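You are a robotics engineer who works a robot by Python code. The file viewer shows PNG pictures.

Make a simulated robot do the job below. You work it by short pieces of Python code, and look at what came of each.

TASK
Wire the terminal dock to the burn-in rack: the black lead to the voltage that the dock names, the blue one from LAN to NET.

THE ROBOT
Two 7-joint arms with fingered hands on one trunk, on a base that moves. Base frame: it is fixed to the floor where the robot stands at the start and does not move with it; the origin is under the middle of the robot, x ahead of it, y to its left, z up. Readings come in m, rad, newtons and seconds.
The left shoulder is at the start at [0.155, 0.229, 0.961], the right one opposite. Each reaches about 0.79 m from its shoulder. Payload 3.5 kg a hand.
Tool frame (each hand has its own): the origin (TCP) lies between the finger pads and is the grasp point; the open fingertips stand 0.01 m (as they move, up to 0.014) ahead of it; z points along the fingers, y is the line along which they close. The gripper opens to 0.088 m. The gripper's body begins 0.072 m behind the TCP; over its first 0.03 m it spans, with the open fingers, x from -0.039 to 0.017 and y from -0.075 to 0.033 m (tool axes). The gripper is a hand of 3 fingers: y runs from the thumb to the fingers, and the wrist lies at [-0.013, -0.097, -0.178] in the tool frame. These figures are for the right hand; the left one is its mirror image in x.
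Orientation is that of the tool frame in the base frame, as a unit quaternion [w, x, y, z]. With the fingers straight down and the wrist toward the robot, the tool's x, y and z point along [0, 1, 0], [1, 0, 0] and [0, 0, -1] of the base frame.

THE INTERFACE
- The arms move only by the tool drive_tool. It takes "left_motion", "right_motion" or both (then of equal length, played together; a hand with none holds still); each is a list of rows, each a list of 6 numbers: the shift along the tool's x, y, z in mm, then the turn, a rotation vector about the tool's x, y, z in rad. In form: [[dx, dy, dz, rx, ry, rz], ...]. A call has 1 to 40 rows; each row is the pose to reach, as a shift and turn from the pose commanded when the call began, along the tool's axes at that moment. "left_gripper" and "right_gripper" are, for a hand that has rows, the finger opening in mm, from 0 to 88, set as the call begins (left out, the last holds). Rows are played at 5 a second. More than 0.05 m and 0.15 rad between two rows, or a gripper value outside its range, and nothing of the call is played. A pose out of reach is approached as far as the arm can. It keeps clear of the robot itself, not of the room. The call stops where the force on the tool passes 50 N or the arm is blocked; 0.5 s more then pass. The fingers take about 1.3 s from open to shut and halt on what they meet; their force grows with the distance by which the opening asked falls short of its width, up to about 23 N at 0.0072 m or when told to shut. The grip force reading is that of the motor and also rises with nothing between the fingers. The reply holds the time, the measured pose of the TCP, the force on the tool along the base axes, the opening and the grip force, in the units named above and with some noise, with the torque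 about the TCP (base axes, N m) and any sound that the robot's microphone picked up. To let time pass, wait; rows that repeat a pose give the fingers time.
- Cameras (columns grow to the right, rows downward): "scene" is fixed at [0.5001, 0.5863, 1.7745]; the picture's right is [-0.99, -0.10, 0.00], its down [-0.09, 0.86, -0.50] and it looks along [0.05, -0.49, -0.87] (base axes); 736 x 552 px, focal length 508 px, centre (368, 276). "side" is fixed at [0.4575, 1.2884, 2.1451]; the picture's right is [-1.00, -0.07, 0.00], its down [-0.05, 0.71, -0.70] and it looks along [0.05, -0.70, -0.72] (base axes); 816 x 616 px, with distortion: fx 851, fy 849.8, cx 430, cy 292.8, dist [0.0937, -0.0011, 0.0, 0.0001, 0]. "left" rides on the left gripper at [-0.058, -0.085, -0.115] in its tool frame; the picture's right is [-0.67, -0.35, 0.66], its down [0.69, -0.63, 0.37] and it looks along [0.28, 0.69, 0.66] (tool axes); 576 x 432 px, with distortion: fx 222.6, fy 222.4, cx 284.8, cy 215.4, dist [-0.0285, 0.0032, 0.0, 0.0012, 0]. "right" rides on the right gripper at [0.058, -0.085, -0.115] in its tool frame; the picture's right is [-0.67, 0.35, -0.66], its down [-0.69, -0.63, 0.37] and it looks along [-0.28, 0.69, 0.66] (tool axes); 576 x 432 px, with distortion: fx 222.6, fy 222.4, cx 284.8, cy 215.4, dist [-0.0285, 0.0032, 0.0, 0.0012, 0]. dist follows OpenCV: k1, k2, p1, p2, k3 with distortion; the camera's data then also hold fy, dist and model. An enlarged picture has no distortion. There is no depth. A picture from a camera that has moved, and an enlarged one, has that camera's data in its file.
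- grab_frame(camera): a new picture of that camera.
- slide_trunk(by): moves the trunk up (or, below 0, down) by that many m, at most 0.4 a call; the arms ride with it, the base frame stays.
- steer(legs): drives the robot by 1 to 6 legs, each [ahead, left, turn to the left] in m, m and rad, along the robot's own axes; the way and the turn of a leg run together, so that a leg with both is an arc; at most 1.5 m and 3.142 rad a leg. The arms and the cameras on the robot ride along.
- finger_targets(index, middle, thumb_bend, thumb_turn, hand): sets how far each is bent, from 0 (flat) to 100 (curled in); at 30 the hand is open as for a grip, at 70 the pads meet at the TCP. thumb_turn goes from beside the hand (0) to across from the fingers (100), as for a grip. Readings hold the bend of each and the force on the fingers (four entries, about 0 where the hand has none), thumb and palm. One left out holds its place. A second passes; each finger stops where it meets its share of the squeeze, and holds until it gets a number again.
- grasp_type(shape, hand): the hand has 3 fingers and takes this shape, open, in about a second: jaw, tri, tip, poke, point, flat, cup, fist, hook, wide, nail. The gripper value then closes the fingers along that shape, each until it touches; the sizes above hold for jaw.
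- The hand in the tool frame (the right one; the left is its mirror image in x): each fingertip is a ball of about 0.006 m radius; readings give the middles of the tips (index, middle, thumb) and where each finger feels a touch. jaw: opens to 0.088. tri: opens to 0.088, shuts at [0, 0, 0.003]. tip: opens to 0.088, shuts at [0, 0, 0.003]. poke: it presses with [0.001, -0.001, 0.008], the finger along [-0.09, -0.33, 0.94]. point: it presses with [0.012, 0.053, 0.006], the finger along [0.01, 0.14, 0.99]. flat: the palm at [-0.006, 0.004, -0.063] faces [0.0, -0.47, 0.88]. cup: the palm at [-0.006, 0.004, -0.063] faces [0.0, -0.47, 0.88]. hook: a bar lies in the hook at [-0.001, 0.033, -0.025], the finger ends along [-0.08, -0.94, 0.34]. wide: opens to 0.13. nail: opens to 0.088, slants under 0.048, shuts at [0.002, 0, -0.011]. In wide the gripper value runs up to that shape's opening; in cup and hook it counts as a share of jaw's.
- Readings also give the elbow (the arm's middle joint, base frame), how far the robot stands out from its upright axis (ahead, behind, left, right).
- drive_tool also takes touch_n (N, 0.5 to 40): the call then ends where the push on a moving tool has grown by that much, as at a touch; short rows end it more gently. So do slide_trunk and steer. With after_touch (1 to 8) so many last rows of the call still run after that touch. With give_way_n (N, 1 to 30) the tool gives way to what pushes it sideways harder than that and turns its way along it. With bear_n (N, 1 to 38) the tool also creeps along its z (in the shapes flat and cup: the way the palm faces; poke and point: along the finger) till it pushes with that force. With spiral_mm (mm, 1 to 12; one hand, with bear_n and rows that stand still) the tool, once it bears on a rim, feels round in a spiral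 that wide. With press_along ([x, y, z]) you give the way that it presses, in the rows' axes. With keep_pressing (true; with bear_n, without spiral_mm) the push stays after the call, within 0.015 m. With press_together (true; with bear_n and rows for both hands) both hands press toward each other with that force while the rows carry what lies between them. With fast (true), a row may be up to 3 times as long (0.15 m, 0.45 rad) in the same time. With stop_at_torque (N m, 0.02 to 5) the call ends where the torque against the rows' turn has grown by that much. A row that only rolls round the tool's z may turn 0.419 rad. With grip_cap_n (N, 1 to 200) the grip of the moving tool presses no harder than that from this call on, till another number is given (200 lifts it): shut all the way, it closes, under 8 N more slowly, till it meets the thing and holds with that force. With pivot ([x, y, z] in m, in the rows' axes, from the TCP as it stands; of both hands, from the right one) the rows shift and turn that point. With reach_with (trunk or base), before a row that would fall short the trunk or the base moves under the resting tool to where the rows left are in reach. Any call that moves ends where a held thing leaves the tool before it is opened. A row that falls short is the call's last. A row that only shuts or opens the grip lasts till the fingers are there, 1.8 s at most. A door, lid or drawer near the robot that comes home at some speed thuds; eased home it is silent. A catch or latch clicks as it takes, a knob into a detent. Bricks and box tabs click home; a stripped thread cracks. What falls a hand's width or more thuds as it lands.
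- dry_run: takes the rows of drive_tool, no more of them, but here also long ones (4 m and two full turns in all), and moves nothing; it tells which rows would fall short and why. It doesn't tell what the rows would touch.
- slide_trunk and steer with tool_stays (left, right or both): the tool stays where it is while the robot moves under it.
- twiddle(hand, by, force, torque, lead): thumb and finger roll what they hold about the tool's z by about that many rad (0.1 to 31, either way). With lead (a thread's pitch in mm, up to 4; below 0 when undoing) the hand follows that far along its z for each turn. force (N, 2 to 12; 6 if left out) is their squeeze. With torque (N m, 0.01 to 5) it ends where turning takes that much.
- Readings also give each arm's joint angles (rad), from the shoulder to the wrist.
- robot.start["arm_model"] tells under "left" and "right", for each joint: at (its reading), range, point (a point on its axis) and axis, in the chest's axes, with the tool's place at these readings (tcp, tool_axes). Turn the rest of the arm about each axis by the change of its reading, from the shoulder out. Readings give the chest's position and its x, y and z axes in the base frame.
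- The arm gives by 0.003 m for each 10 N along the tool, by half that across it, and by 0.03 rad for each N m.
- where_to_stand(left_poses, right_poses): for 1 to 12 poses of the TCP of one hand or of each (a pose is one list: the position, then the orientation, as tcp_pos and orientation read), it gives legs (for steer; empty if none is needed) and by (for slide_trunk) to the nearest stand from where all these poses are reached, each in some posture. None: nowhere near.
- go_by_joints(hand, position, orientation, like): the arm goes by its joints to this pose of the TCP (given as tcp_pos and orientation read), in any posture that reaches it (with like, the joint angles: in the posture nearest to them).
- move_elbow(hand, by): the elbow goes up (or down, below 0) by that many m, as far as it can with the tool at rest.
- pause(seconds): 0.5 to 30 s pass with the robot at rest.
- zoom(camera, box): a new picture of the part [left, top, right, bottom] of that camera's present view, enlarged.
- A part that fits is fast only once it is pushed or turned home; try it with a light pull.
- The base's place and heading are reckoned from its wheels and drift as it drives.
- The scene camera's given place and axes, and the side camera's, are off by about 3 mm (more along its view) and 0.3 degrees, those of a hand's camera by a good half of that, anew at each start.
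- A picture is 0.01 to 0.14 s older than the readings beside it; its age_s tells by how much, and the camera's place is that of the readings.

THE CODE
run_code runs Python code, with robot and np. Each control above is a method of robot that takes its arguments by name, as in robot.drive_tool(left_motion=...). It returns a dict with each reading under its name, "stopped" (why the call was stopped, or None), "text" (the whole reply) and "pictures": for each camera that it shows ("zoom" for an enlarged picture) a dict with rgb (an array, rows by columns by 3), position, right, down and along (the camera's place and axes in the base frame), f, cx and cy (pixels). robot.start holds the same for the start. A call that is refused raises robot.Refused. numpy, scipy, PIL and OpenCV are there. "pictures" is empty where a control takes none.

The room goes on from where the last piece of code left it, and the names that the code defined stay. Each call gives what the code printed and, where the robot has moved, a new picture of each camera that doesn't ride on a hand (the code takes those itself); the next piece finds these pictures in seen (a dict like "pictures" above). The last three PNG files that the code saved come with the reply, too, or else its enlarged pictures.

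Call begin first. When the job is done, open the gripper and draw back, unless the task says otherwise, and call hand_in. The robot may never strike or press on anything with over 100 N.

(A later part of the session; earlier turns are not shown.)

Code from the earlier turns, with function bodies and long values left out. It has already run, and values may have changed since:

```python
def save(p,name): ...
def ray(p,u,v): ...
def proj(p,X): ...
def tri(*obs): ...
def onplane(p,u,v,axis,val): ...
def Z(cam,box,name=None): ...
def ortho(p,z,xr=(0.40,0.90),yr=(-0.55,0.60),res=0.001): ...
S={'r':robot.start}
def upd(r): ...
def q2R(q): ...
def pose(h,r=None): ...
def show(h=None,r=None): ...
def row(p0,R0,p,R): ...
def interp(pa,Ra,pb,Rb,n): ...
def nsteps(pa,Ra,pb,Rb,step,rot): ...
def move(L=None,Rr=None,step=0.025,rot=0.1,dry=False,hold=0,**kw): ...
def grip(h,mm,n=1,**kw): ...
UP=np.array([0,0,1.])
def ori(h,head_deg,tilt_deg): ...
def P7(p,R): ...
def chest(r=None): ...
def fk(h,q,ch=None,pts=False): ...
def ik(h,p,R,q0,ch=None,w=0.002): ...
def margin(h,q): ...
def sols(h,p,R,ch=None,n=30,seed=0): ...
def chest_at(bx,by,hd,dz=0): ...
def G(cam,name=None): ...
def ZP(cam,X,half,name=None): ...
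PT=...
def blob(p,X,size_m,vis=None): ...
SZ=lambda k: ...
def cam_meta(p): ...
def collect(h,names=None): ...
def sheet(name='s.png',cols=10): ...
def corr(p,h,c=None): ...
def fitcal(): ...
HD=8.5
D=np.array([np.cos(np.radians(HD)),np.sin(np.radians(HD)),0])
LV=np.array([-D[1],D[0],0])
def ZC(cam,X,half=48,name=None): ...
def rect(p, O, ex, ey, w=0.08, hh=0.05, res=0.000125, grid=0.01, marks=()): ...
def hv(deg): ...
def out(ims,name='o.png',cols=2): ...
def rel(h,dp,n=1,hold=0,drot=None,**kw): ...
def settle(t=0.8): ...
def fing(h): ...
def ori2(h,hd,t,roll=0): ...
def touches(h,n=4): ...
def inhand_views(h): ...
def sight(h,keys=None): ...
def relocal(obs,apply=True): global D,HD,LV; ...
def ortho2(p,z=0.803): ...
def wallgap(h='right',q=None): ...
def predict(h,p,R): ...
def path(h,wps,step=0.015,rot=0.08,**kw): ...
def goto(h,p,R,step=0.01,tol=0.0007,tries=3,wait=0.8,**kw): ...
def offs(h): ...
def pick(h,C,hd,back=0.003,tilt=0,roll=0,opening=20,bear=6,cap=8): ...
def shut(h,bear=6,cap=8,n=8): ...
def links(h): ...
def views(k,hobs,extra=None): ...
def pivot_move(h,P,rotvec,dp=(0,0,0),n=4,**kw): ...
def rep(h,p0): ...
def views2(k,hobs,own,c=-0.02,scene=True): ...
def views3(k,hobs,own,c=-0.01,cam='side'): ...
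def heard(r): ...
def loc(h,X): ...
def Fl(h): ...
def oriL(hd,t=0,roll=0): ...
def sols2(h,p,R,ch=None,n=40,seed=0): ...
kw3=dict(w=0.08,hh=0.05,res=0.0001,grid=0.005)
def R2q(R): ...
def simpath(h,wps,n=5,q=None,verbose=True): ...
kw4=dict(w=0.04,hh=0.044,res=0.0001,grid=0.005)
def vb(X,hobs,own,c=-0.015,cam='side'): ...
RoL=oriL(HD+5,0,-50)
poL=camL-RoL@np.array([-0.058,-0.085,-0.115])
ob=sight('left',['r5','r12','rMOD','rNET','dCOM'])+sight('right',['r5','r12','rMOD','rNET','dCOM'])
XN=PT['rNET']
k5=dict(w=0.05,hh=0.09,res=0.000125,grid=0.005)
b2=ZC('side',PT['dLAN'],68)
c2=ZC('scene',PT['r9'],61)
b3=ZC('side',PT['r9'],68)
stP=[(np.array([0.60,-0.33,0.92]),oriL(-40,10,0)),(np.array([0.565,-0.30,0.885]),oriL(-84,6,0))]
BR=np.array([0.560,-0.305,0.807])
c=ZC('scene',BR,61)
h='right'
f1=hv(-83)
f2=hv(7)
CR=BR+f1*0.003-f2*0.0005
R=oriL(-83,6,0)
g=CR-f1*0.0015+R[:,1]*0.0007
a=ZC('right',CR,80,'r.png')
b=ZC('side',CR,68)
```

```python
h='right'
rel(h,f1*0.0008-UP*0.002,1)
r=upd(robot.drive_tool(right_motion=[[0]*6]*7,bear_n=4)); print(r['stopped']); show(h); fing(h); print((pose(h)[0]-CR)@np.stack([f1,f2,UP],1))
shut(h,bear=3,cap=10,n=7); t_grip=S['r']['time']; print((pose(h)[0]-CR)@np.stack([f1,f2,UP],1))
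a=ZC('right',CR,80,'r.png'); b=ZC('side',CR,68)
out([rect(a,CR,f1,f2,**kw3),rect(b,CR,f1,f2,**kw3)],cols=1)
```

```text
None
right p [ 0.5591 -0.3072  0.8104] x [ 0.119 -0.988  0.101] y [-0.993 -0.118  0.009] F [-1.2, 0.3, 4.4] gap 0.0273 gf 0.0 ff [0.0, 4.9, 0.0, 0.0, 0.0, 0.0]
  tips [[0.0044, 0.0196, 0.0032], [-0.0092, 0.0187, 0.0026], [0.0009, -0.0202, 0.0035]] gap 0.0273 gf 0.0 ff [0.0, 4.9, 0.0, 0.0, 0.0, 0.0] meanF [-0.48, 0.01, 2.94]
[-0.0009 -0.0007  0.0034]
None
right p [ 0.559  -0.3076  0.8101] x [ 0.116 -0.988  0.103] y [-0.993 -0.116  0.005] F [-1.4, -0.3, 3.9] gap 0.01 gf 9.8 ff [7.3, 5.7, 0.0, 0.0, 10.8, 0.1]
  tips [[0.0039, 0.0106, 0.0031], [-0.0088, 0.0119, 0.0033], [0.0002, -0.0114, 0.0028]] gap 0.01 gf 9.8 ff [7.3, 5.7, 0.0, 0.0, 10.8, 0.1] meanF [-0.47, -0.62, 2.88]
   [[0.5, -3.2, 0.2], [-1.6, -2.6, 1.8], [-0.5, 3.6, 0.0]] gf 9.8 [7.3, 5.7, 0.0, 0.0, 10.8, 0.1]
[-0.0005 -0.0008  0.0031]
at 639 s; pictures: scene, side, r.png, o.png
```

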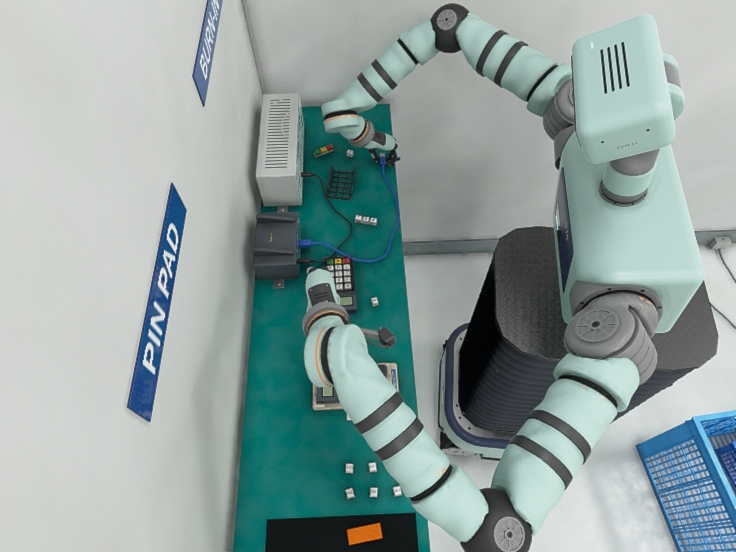

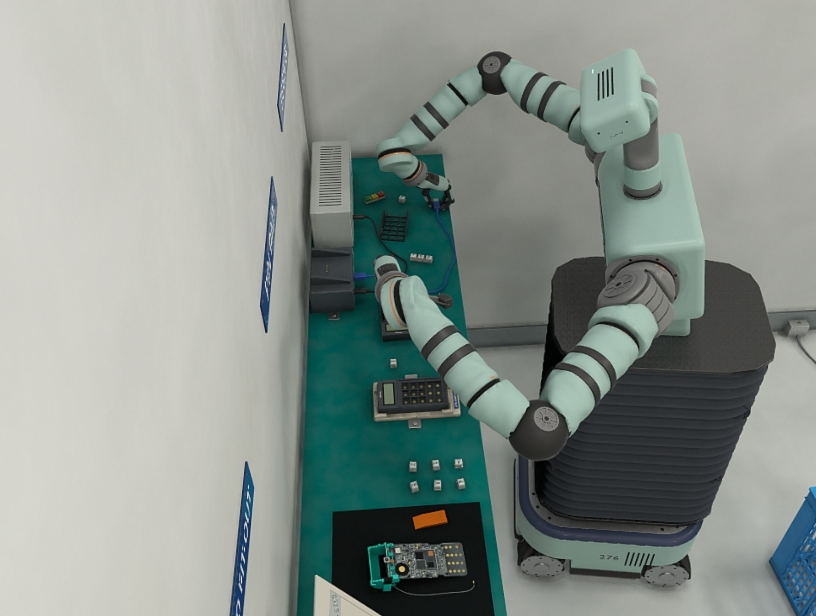

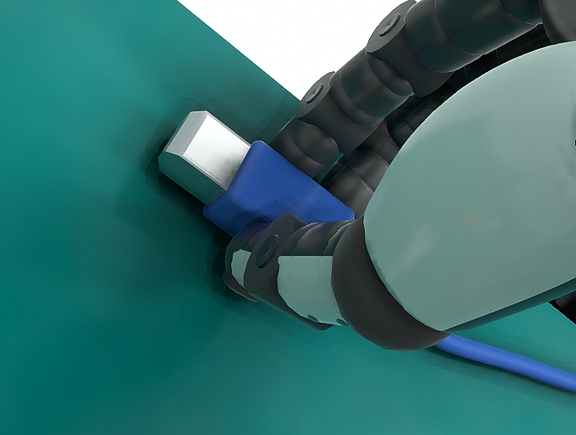

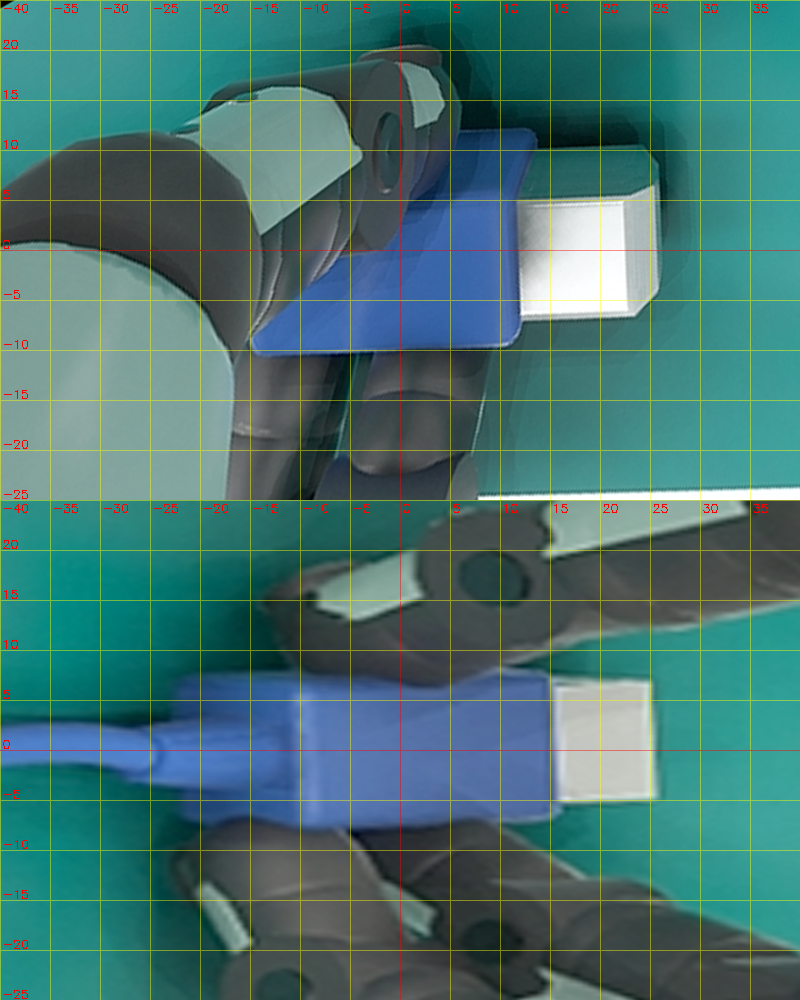

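```python
h='right'
rel(h,UP*0.014-f1*0.003,2); offs(h)
grip(h,0,1,grip_cap_n=16); offs(h); fing(h)
st1=[(np.array([0.535,-0.245,0.90]),oriL(-75,6,0)),(np.array([0.52,-0.18,1.0]),oriL(-50,6,0)),(np.array([0.54,-0.15,1.10]),oriL(-22,6,0))]
wg=simpath(h,st1)
ff=S['r'][h+'_finger forces']
if ff[0]>2 and ff[1]>1.5 and ff[4]>5 and wg>0.04:
    path(h,st1,step=0.016,rot=0.1); show(h); offs(h); links(h)
G('left','l.png'); G('right','r.png')
```

```text
[[0.2, -4.7, 0.2], [-0.4, -3.8, 0.2], [-0.2, 3.6, 0.0]] gf 9.8 [7.3, 2.9, 0.0, 0.0, 10.3, 0.1]
   [[-0.3, -2.7, -0.3], [-1.4, -4.1, 0.2], [-0.4, 4.2, 1.4]] gf 16.0 [10.3, 5.0, 0.0, 0.0, 15.4, 0.0]
  tips [[0.0065, 0.0103, 0.0038], [-0.0088, 0.0119, 0.0033], [0.0006, -0.0113, 0.002]] gap 0.0089 gf 16.0 ff [10.3, 5.0, 0.0, 0.0, 15.4, 0.0] meanF [-0.04, 0.05, -0.02]
[ 0.535 -0.245  0.9  ] [ 1.97  1.11 -1.95  1.68 -1.72  2.11 -0.18] e 0.0000 m 0.62 elbow [ 0.42 -0.36  1.2 ] wrist [ 0.62 -0.19  1.08] min wg 0.135
[ 0.52 -0.18  1.  ] [ 2.29  1.01 -1.97  1.82 -1.78  2.31 -0.48] e 0.0000 m 0.55 elbow [ 0.41 -0.31  1.27] wrist [ 0.57 -0.09  1.18] min wg 0.135
[ 0.54 -0.15  1.1 ] [ 2.62  0.9  -2.09  1.74 -1.87  2.4  -1.1 ] e 0.0000 m 0.34 elbow [ 0.37 -0.27  1.34] wrist [ 0.55 -0.05  1.28] min wg 0.135
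right p [ 0.5385 -0.1502  1.0986] x [ 0.922 -0.373  0.106] y [-0.376 -0.927 -0.   ] F [-0.4, 1.4, 0.7] gap 0.009 gf 16.1 ff [10.8, 4.4, 0.1, 0.0, 15.4, 0.0]
   [[1.9, -3.0, -0.2], [0.1, -3.8, -0.1], [-0.6, 4.6, 0.9]] gf 16.1 [10.8, 4.4, 0.1, 0.0, 15.4, 0.0]
right q [ 2.64  0.91 -2.08  1.76 -1.88  2.42 -1.09] elbow [0.3677, -0.2712, 1.3373] fore [ 0.437 -0.203  1.336] wrist [ 0.541 -0.05   1.278] wallgap 0.241
at 646 s; pictures: scene, side, l.png, r.png
```

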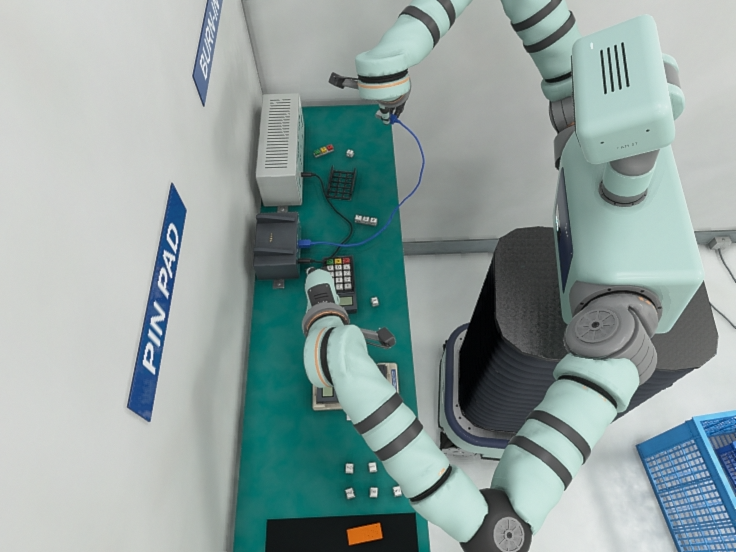

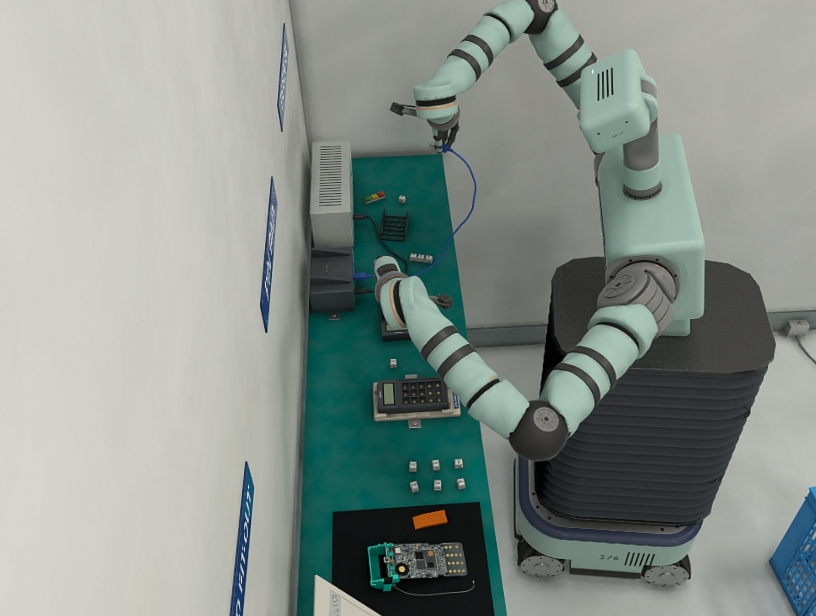

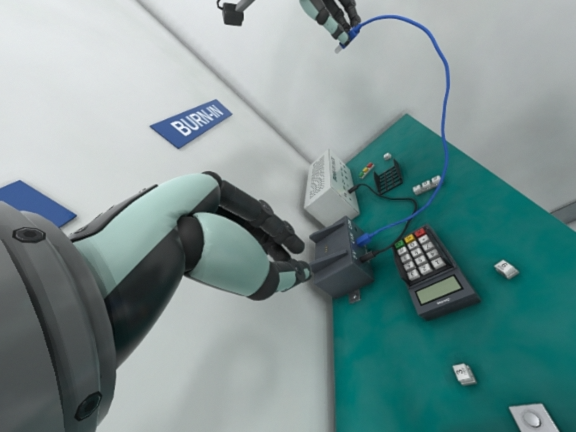

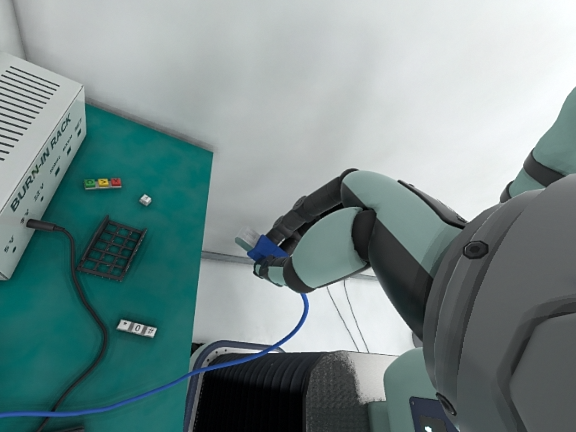

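```python
h='right'
Rb=oriL(HD-2,6,0)
pb=XN-D*0.034-LV*0.001+UP*0.0045
st2=[(np.array([0.615,-0.265,1.09]),oriL(-10,6,0)),(np.array([0.685,-0.36,1.0]),oriL(0,6,0)),(pb-D*0.02+UP*0.075,Rb)]
wg=simpath(h,st2)
if wg>0.04:
    path(h,st2,step=0.016,rot=0.1); show(h); offs(h); links(h)
G('left','l.png'); G('right','r.png')
```

```text
[ 0.615 -0.265  1.09 ] [ 2.57  1.07 -2.25  1.62 -2.05  2.17 -1.44] e 0.0000 m 0.31 elbow [ 0.37 -0.32  1.32] wrist [ 0.6  -0.16  1.27] min wg 0.192
[ 0.685 -0.36   1.   ] [ 2.27  1.16 -2.23  1.44 -2.11  1.77 -1.51] e 0.0000 m 0.34 elbow [ 0.39 -0.36  1.26] wrist [ 0.65 -0.26  1.18] min wg 0.151
[ 0.724 -0.396  0.914] [ 2.    1.11 -2.16  1.26 -2.1   1.49 -1.51] e 0.0000 m 0.41 elbow [ 0.42 -0.36  1.2 ] wrist [ 0.68 -0.3   1.09] min wg 0.128
right p [ 0.725  -0.3958  0.9153] x [0.987 0.116 0.108] y [ 0.116 -0.993  0.006] F [0.4, 0.6, 0.1] gap 0.009 gf 15.5 ff [10.9, 4.3, 0.1, 0.0, 15.3, 0.0]
   [[2.5, -4.3, -0.8], [-0.1, -4.2, 0.3], [0.0, 4.2, 1.1]] gf 15.5 [10.9, 4.3, 0.1, 0.0, 15.3, 0.0]
right q [ 1.99  1.14 -2.1   1.29 -2.17  1.53 -1.52] elbow [0.419, -0.3709, 1.1976] fore [ 0.51  -0.362  1.172] wrist [ 0.678 -0.304  1.093] wallgap 0.128
at 651 s; pictures: scene, side, l.png, r.png
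```

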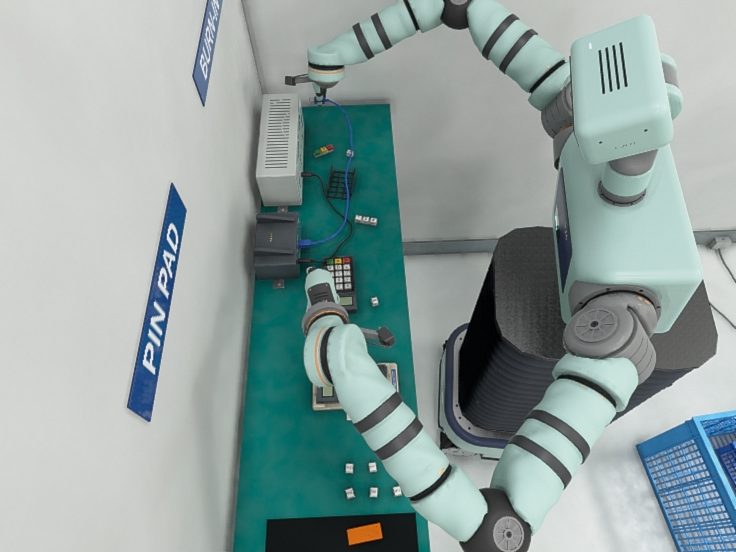

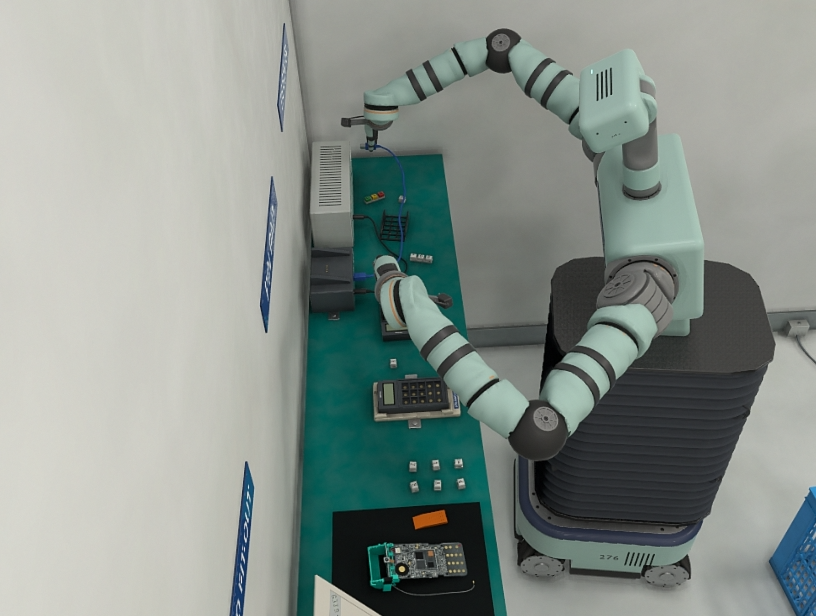

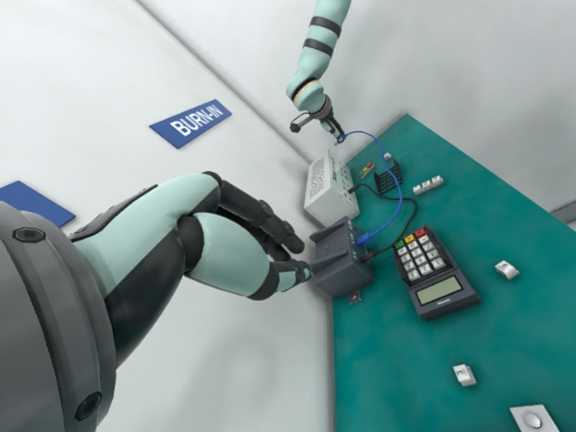

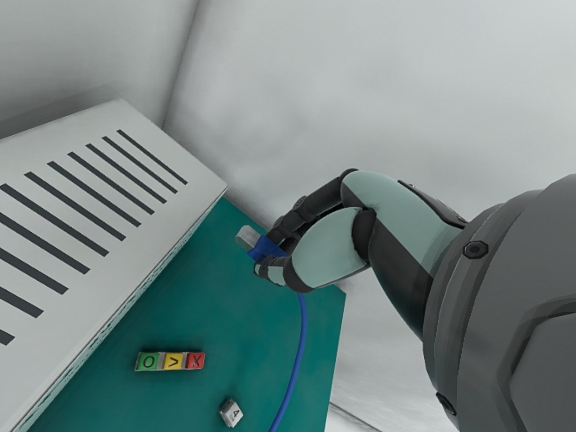

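```python
h='right'
path(h,[(pb-D*0.008+UP*0.02,Rb)],step=0.014)
move(Rr=(pb-D*0.001,Rb),step=0.007,touch_n=6); offs(h)
path('left',[(np.array([0.64,0.06,1.02]),oriL(HD+10,0,-35)),(poL+UP*0.025+LV*0.02,RoL),(poL+LV*0.01,RoL)],step=0.022,rot=0.08); settle(0.8)
show(h); offs(h); print(loc(h,XN)); links('left')
def vn(c=-0.015):
    X=XN; a2=ZC('left',X+D*c,48); a3=ZC('side',X+D*c,68); a1=ZC('scene',X+D*c,61)
    kw=dict(w=0.07,hh=0.036,res=0.00007,grid=0.005)
    out([rect(a2,X+D*c,D,UP,**kw),rect(a3,X+D*c,D,LV,**kw),rect(a1,X+D*c+LV*0.005,D,LV,**kw)],cols=1)
    for a in(a2,a3,a1): print((a['position']-X)@np.stack([D,LV,UP],1))
vn()
```

```text
[[1.4, -3.4, -0.8], [-0.7, -3.3, -0.4], [-1.4, 4.0, 1.4]] gf 16.0 [10.9, 4.4, 0.0, 0.0, 15.3, 0.0]
right p [ 0.7419 -0.3925  0.8374] x [0.988 0.116 0.098] y [ 0.116 -0.993  0.004] F [0.0, -0.1, -0.5] gap 0.0099 gf 16.4 ff [11.2, 4.5, 0.1, 0.1, 15.8, 0.0]
   [[2.4, -2.9, -0.6], [0.8, -4.0, -0.7], [0.2, 4.6, 1.4]] gf 16.4 [11.2, 4.5, 0.1, 0.1, 15.8, 0.0]
[-35.8  -0.    2.8]
left q [ 1.32  0.01 -0.53  0.86  2.04 -0.72 -1.02] elbow [0.4436, 0.1973, 0.9658] fore [0.525 0.141 0.958] wrist [0.664 0.01  0.992] wallgap 0.419
[-0.1138  0.3445  0.1249]
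[-0.0667  1.7045  1.3105]
[-0.1292  1.0039  0.9399]
at 661 s; pictures: scene, side, o.png
```

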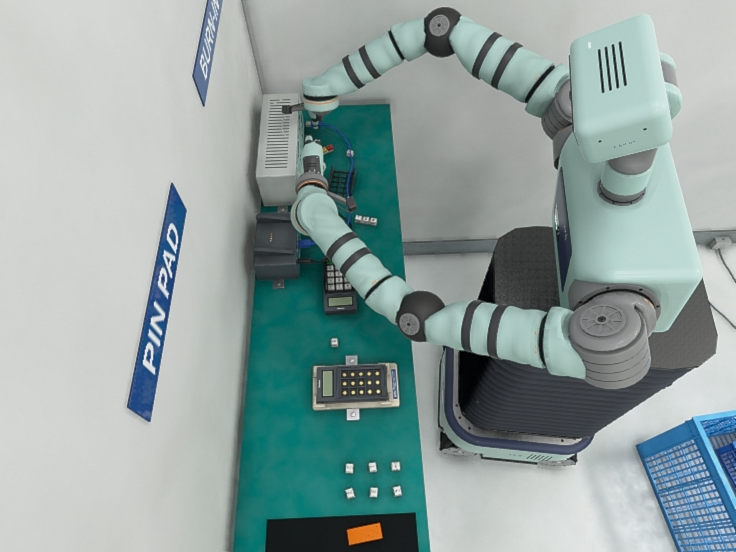

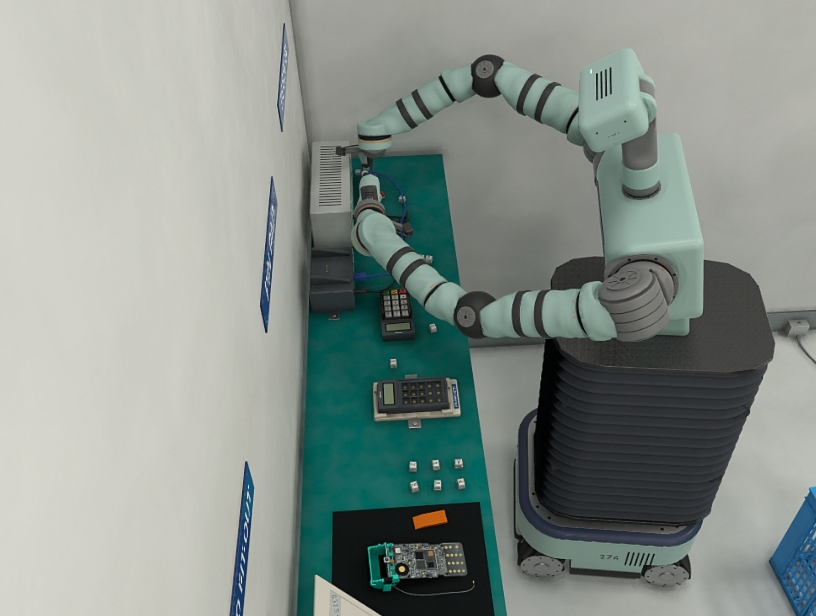

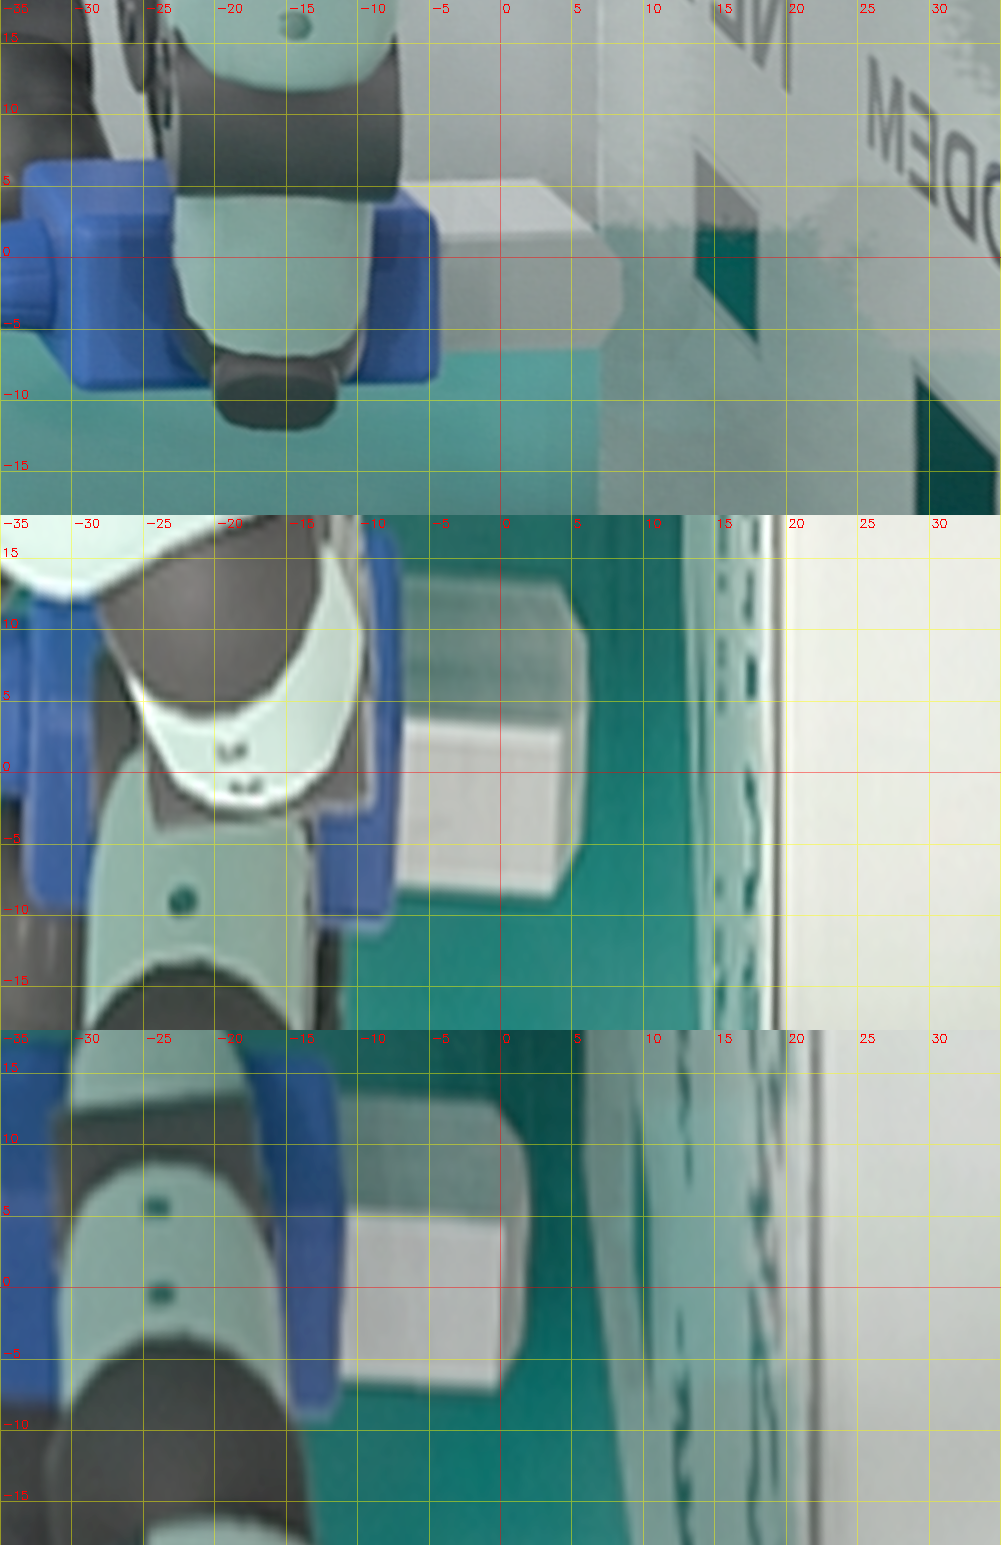

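```python
h='right'
tip=XN-D*0.009
pivot_move(h,tip,UP*np.radians(2.5),dp=LV*0.0021+UP*0.0013+D*0.004,n=2); settle(0.8)
print(loc(h,XN),Fl(h)); offs(h)
vn()
```

```text
[-33.2   1.2   4.2] [ 1.3 -0.6 -0.6]
   [[0.2, -2.5, -0.3], [0.0, -2.7, 0.2], [1.3, 2.7, 1.8]] gf 15.7 [10.5, 4.9, 0.1, 0.1, 15.4, 0.0]
[-0.1138  0.3445  0.1249]
[-0.0667  1.7045  1.3105]
[-0.1292  1.0039  0.9399]
at 663 s; pictures: scene, side, o.png
```

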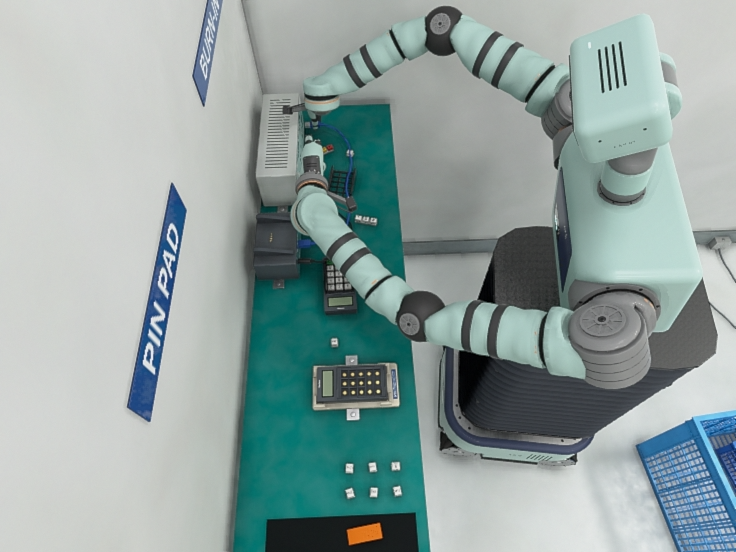

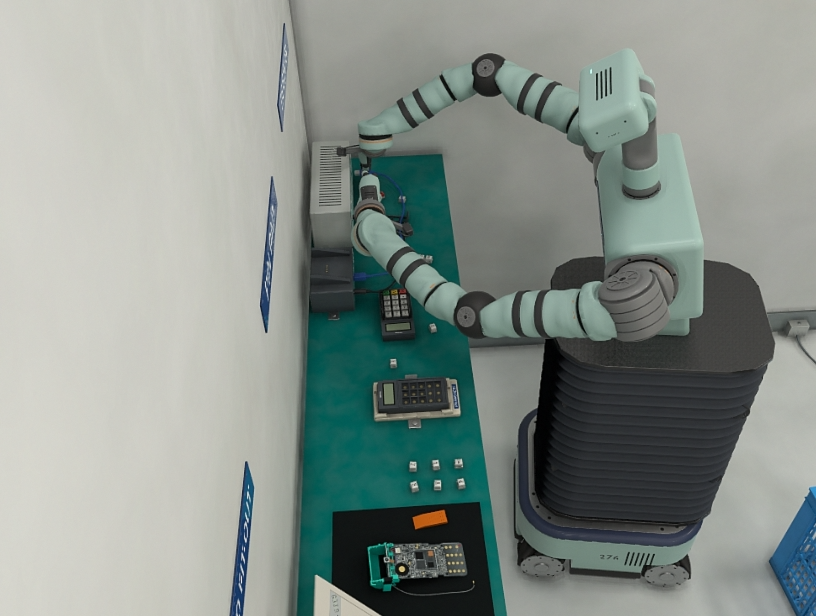

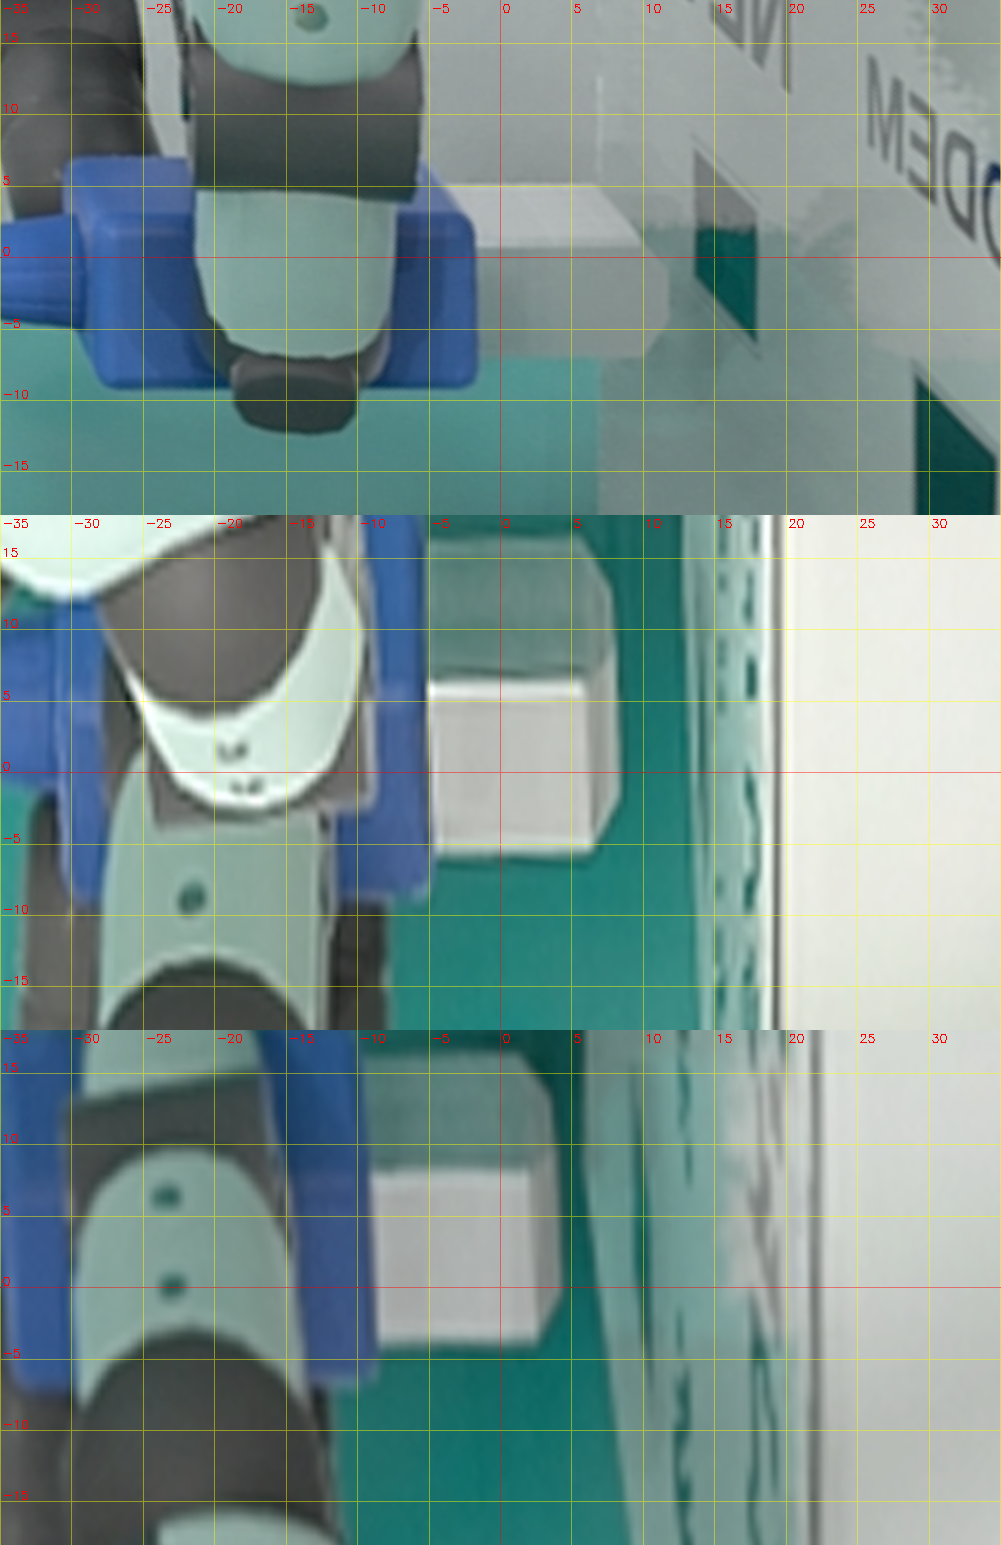

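```python
h='right'
tip=XN-D*0.006
pivot_move(h,tip,UP*np.radians(-1.2),dp=-LV*0.0015+UP*0.0006+D*0.003,n=2); settle(0.8)
print(loc(h,XN),Fl(h)); offs(h)
vn()
```

```text
[-29.8   2.2   4.8] [0.4 0.4 0.1]
   [[-0.2, -2.9, 0.2], [-0.7, -2.7, 0.2], [1.1, 2.6, 1.3]] gf 16.2 [10.5, 4.9, 0.0, 0.1, 15.5, 0.0]
[-0.1138  0.3445  0.1249]
[-0.0667  1.7045  1.3105]
[-0.1292  1.0039  0.9399]
at 664 s; pictures: scene, side, o.png
```

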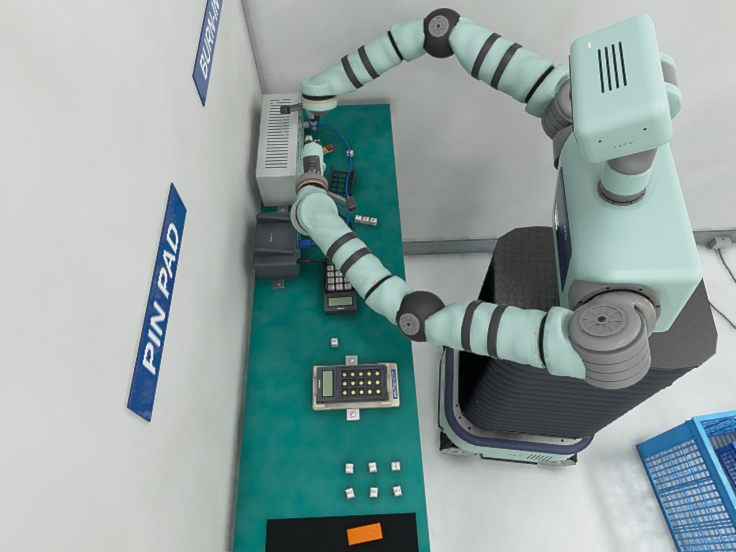

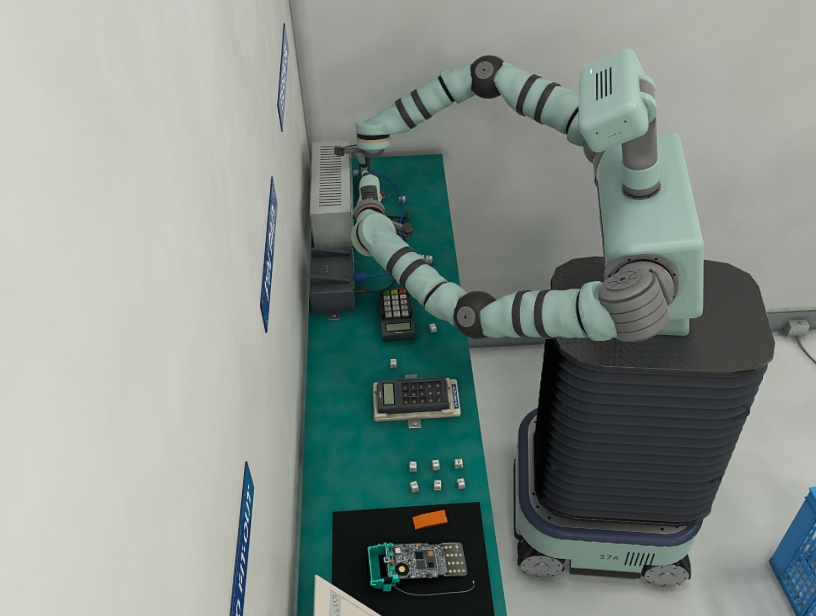

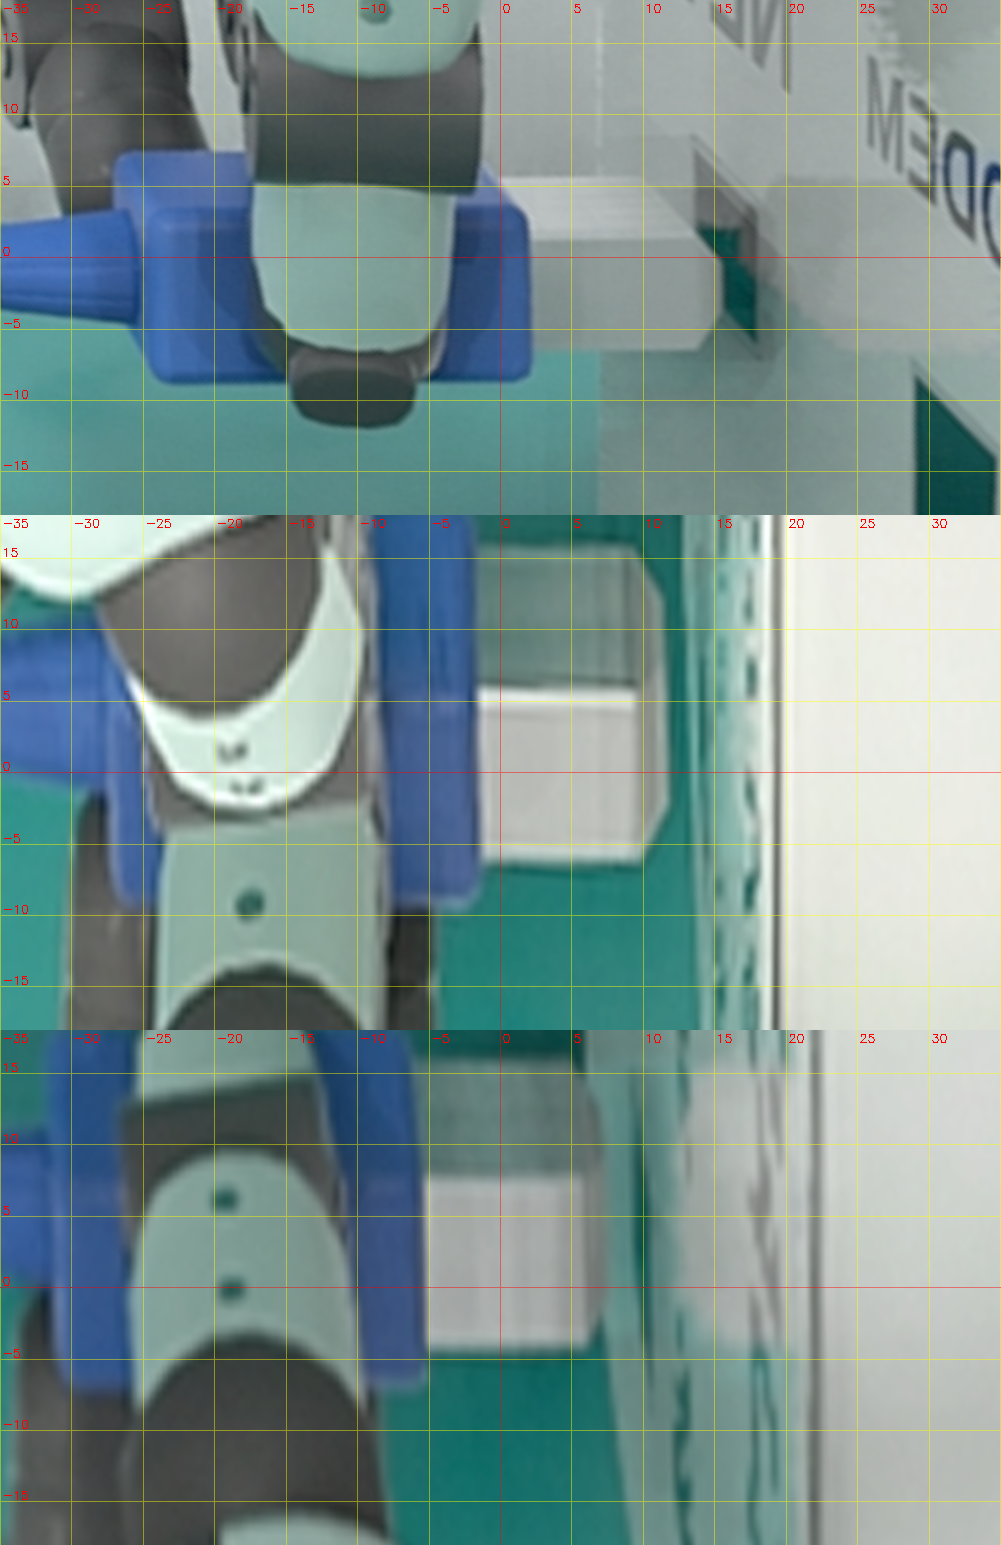

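```python
h='right'
rel(h,-LV*0.0012+UP*0.0003,1); print(loc(h,XN))
r=rel(h,D*0.015,8,touch_n=7); print(heard(r),loc(h,XN),Fl(h)); fing(h); offs(h); links(h)
vn()
```

```text
[-30.5  -0.4   4. ]
STOPPED: stopped in row 8 (right hand): the force on the tool changed by as much as was asked; the 
[] [-19.   -1.2   4.9] [-4.2 -0.3  0.7]
  tips [[0.0037, 0.0097, 0.0028], [-0.0099, 0.0106, 0.0026], [-0.0009, -0.0111, 0.0015]] gap 0.0088 gf 16.2 ff [10.4, 5.0, 0.1, 0.0, 16.0, 0.0] meanF None
   [[-0.4, -2.7, 0.1], [-0.4, -3.1, 0.3], [0.0, 2.9, 1.4]] gf 16.2 [10.4, 5.0, 0.1, 0.0, 16.0, 0.0]
right q [ 1.78  0.96 -2.04  1.02 -2.11  1.4  -1.52] elbow [0.4544, -0.3395, 1.1377] fore [ 0.544 -0.341  1.107] wrist [ 0.711 -0.299  1.018] wallgap 0.128
[-0.1133  0.3448  0.1254]
[-0.0667  1.7045  1.3105]
[-0.1292  1.0039  0.9399]
at 667 s; pictures: scene, side, o.png
```

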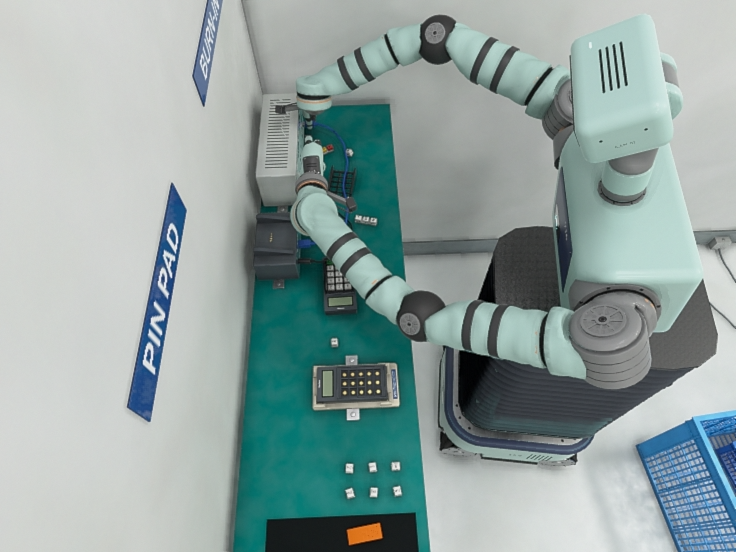

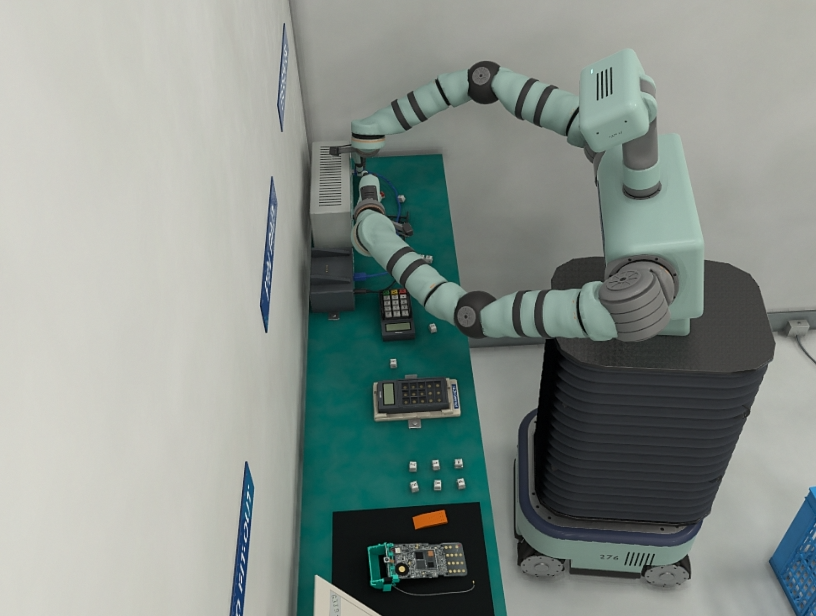

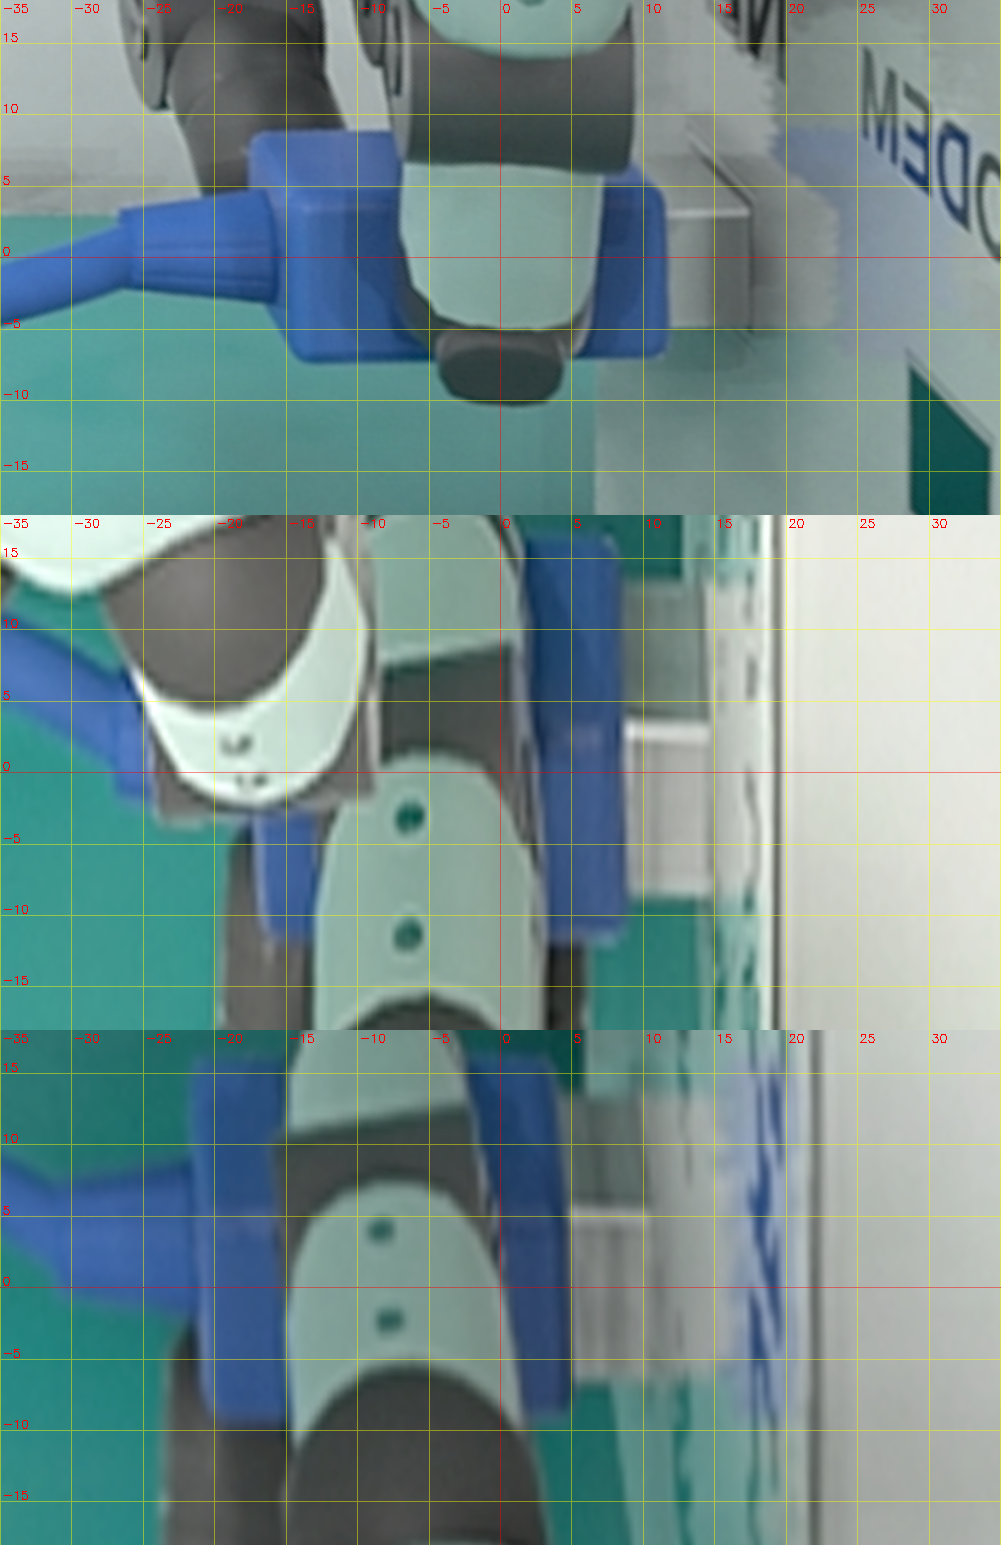

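```python
h='right'
rel(h,-D*0.001,1,grip_cap_n=12)
grip(h,26,4); settle(0.5); print(loc(h,XN),Fl(h))
Rg=oriL(HD,10,0)
pg=XN-D*0.0258-LV*0.0003+UP*0.0033
goto(h,pg,Rg,step=0.003,touch_n=4,tries=2); print(loc(h,XN),Fl(h)); fing(h); links(h)
rel('left',-D*0.0+LV*0.025,2); settle(0.8)
vn(-0.02)
```

```text
[-20.4   1.3   5. ] [ 0.   0.1 -0.6]
[-24.8  -1.1   4.4] [-0.1  0.5 -0.7]
  tips [[0.0053, 0.019, 0.0038], [-0.0087, 0.0195, 0.0028], [0.0004, -0.02, 0.0034]] gap 0.0239 gf 0.2 ff [0.0, 0.0, 0.0, 0.0, 0.0, 0.1] meanF [-0.19, -0.06, -0.04]
right q [ 1.79  1.03 -2.04  1.17 -2.18  1.34 -1.37] elbow [0.4399, -0.3556, 1.1476] fore [ 0.53  -0.355  1.112] wrist [ 0.691 -0.302  1.017] wallgap 0.128
[-0.1136  0.3697  0.1249]
[-0.0667  1.7045  1.3105]
[-0.1292  1.0039  0.9399]
at 676 s; pictures: scene, side, o.png
```

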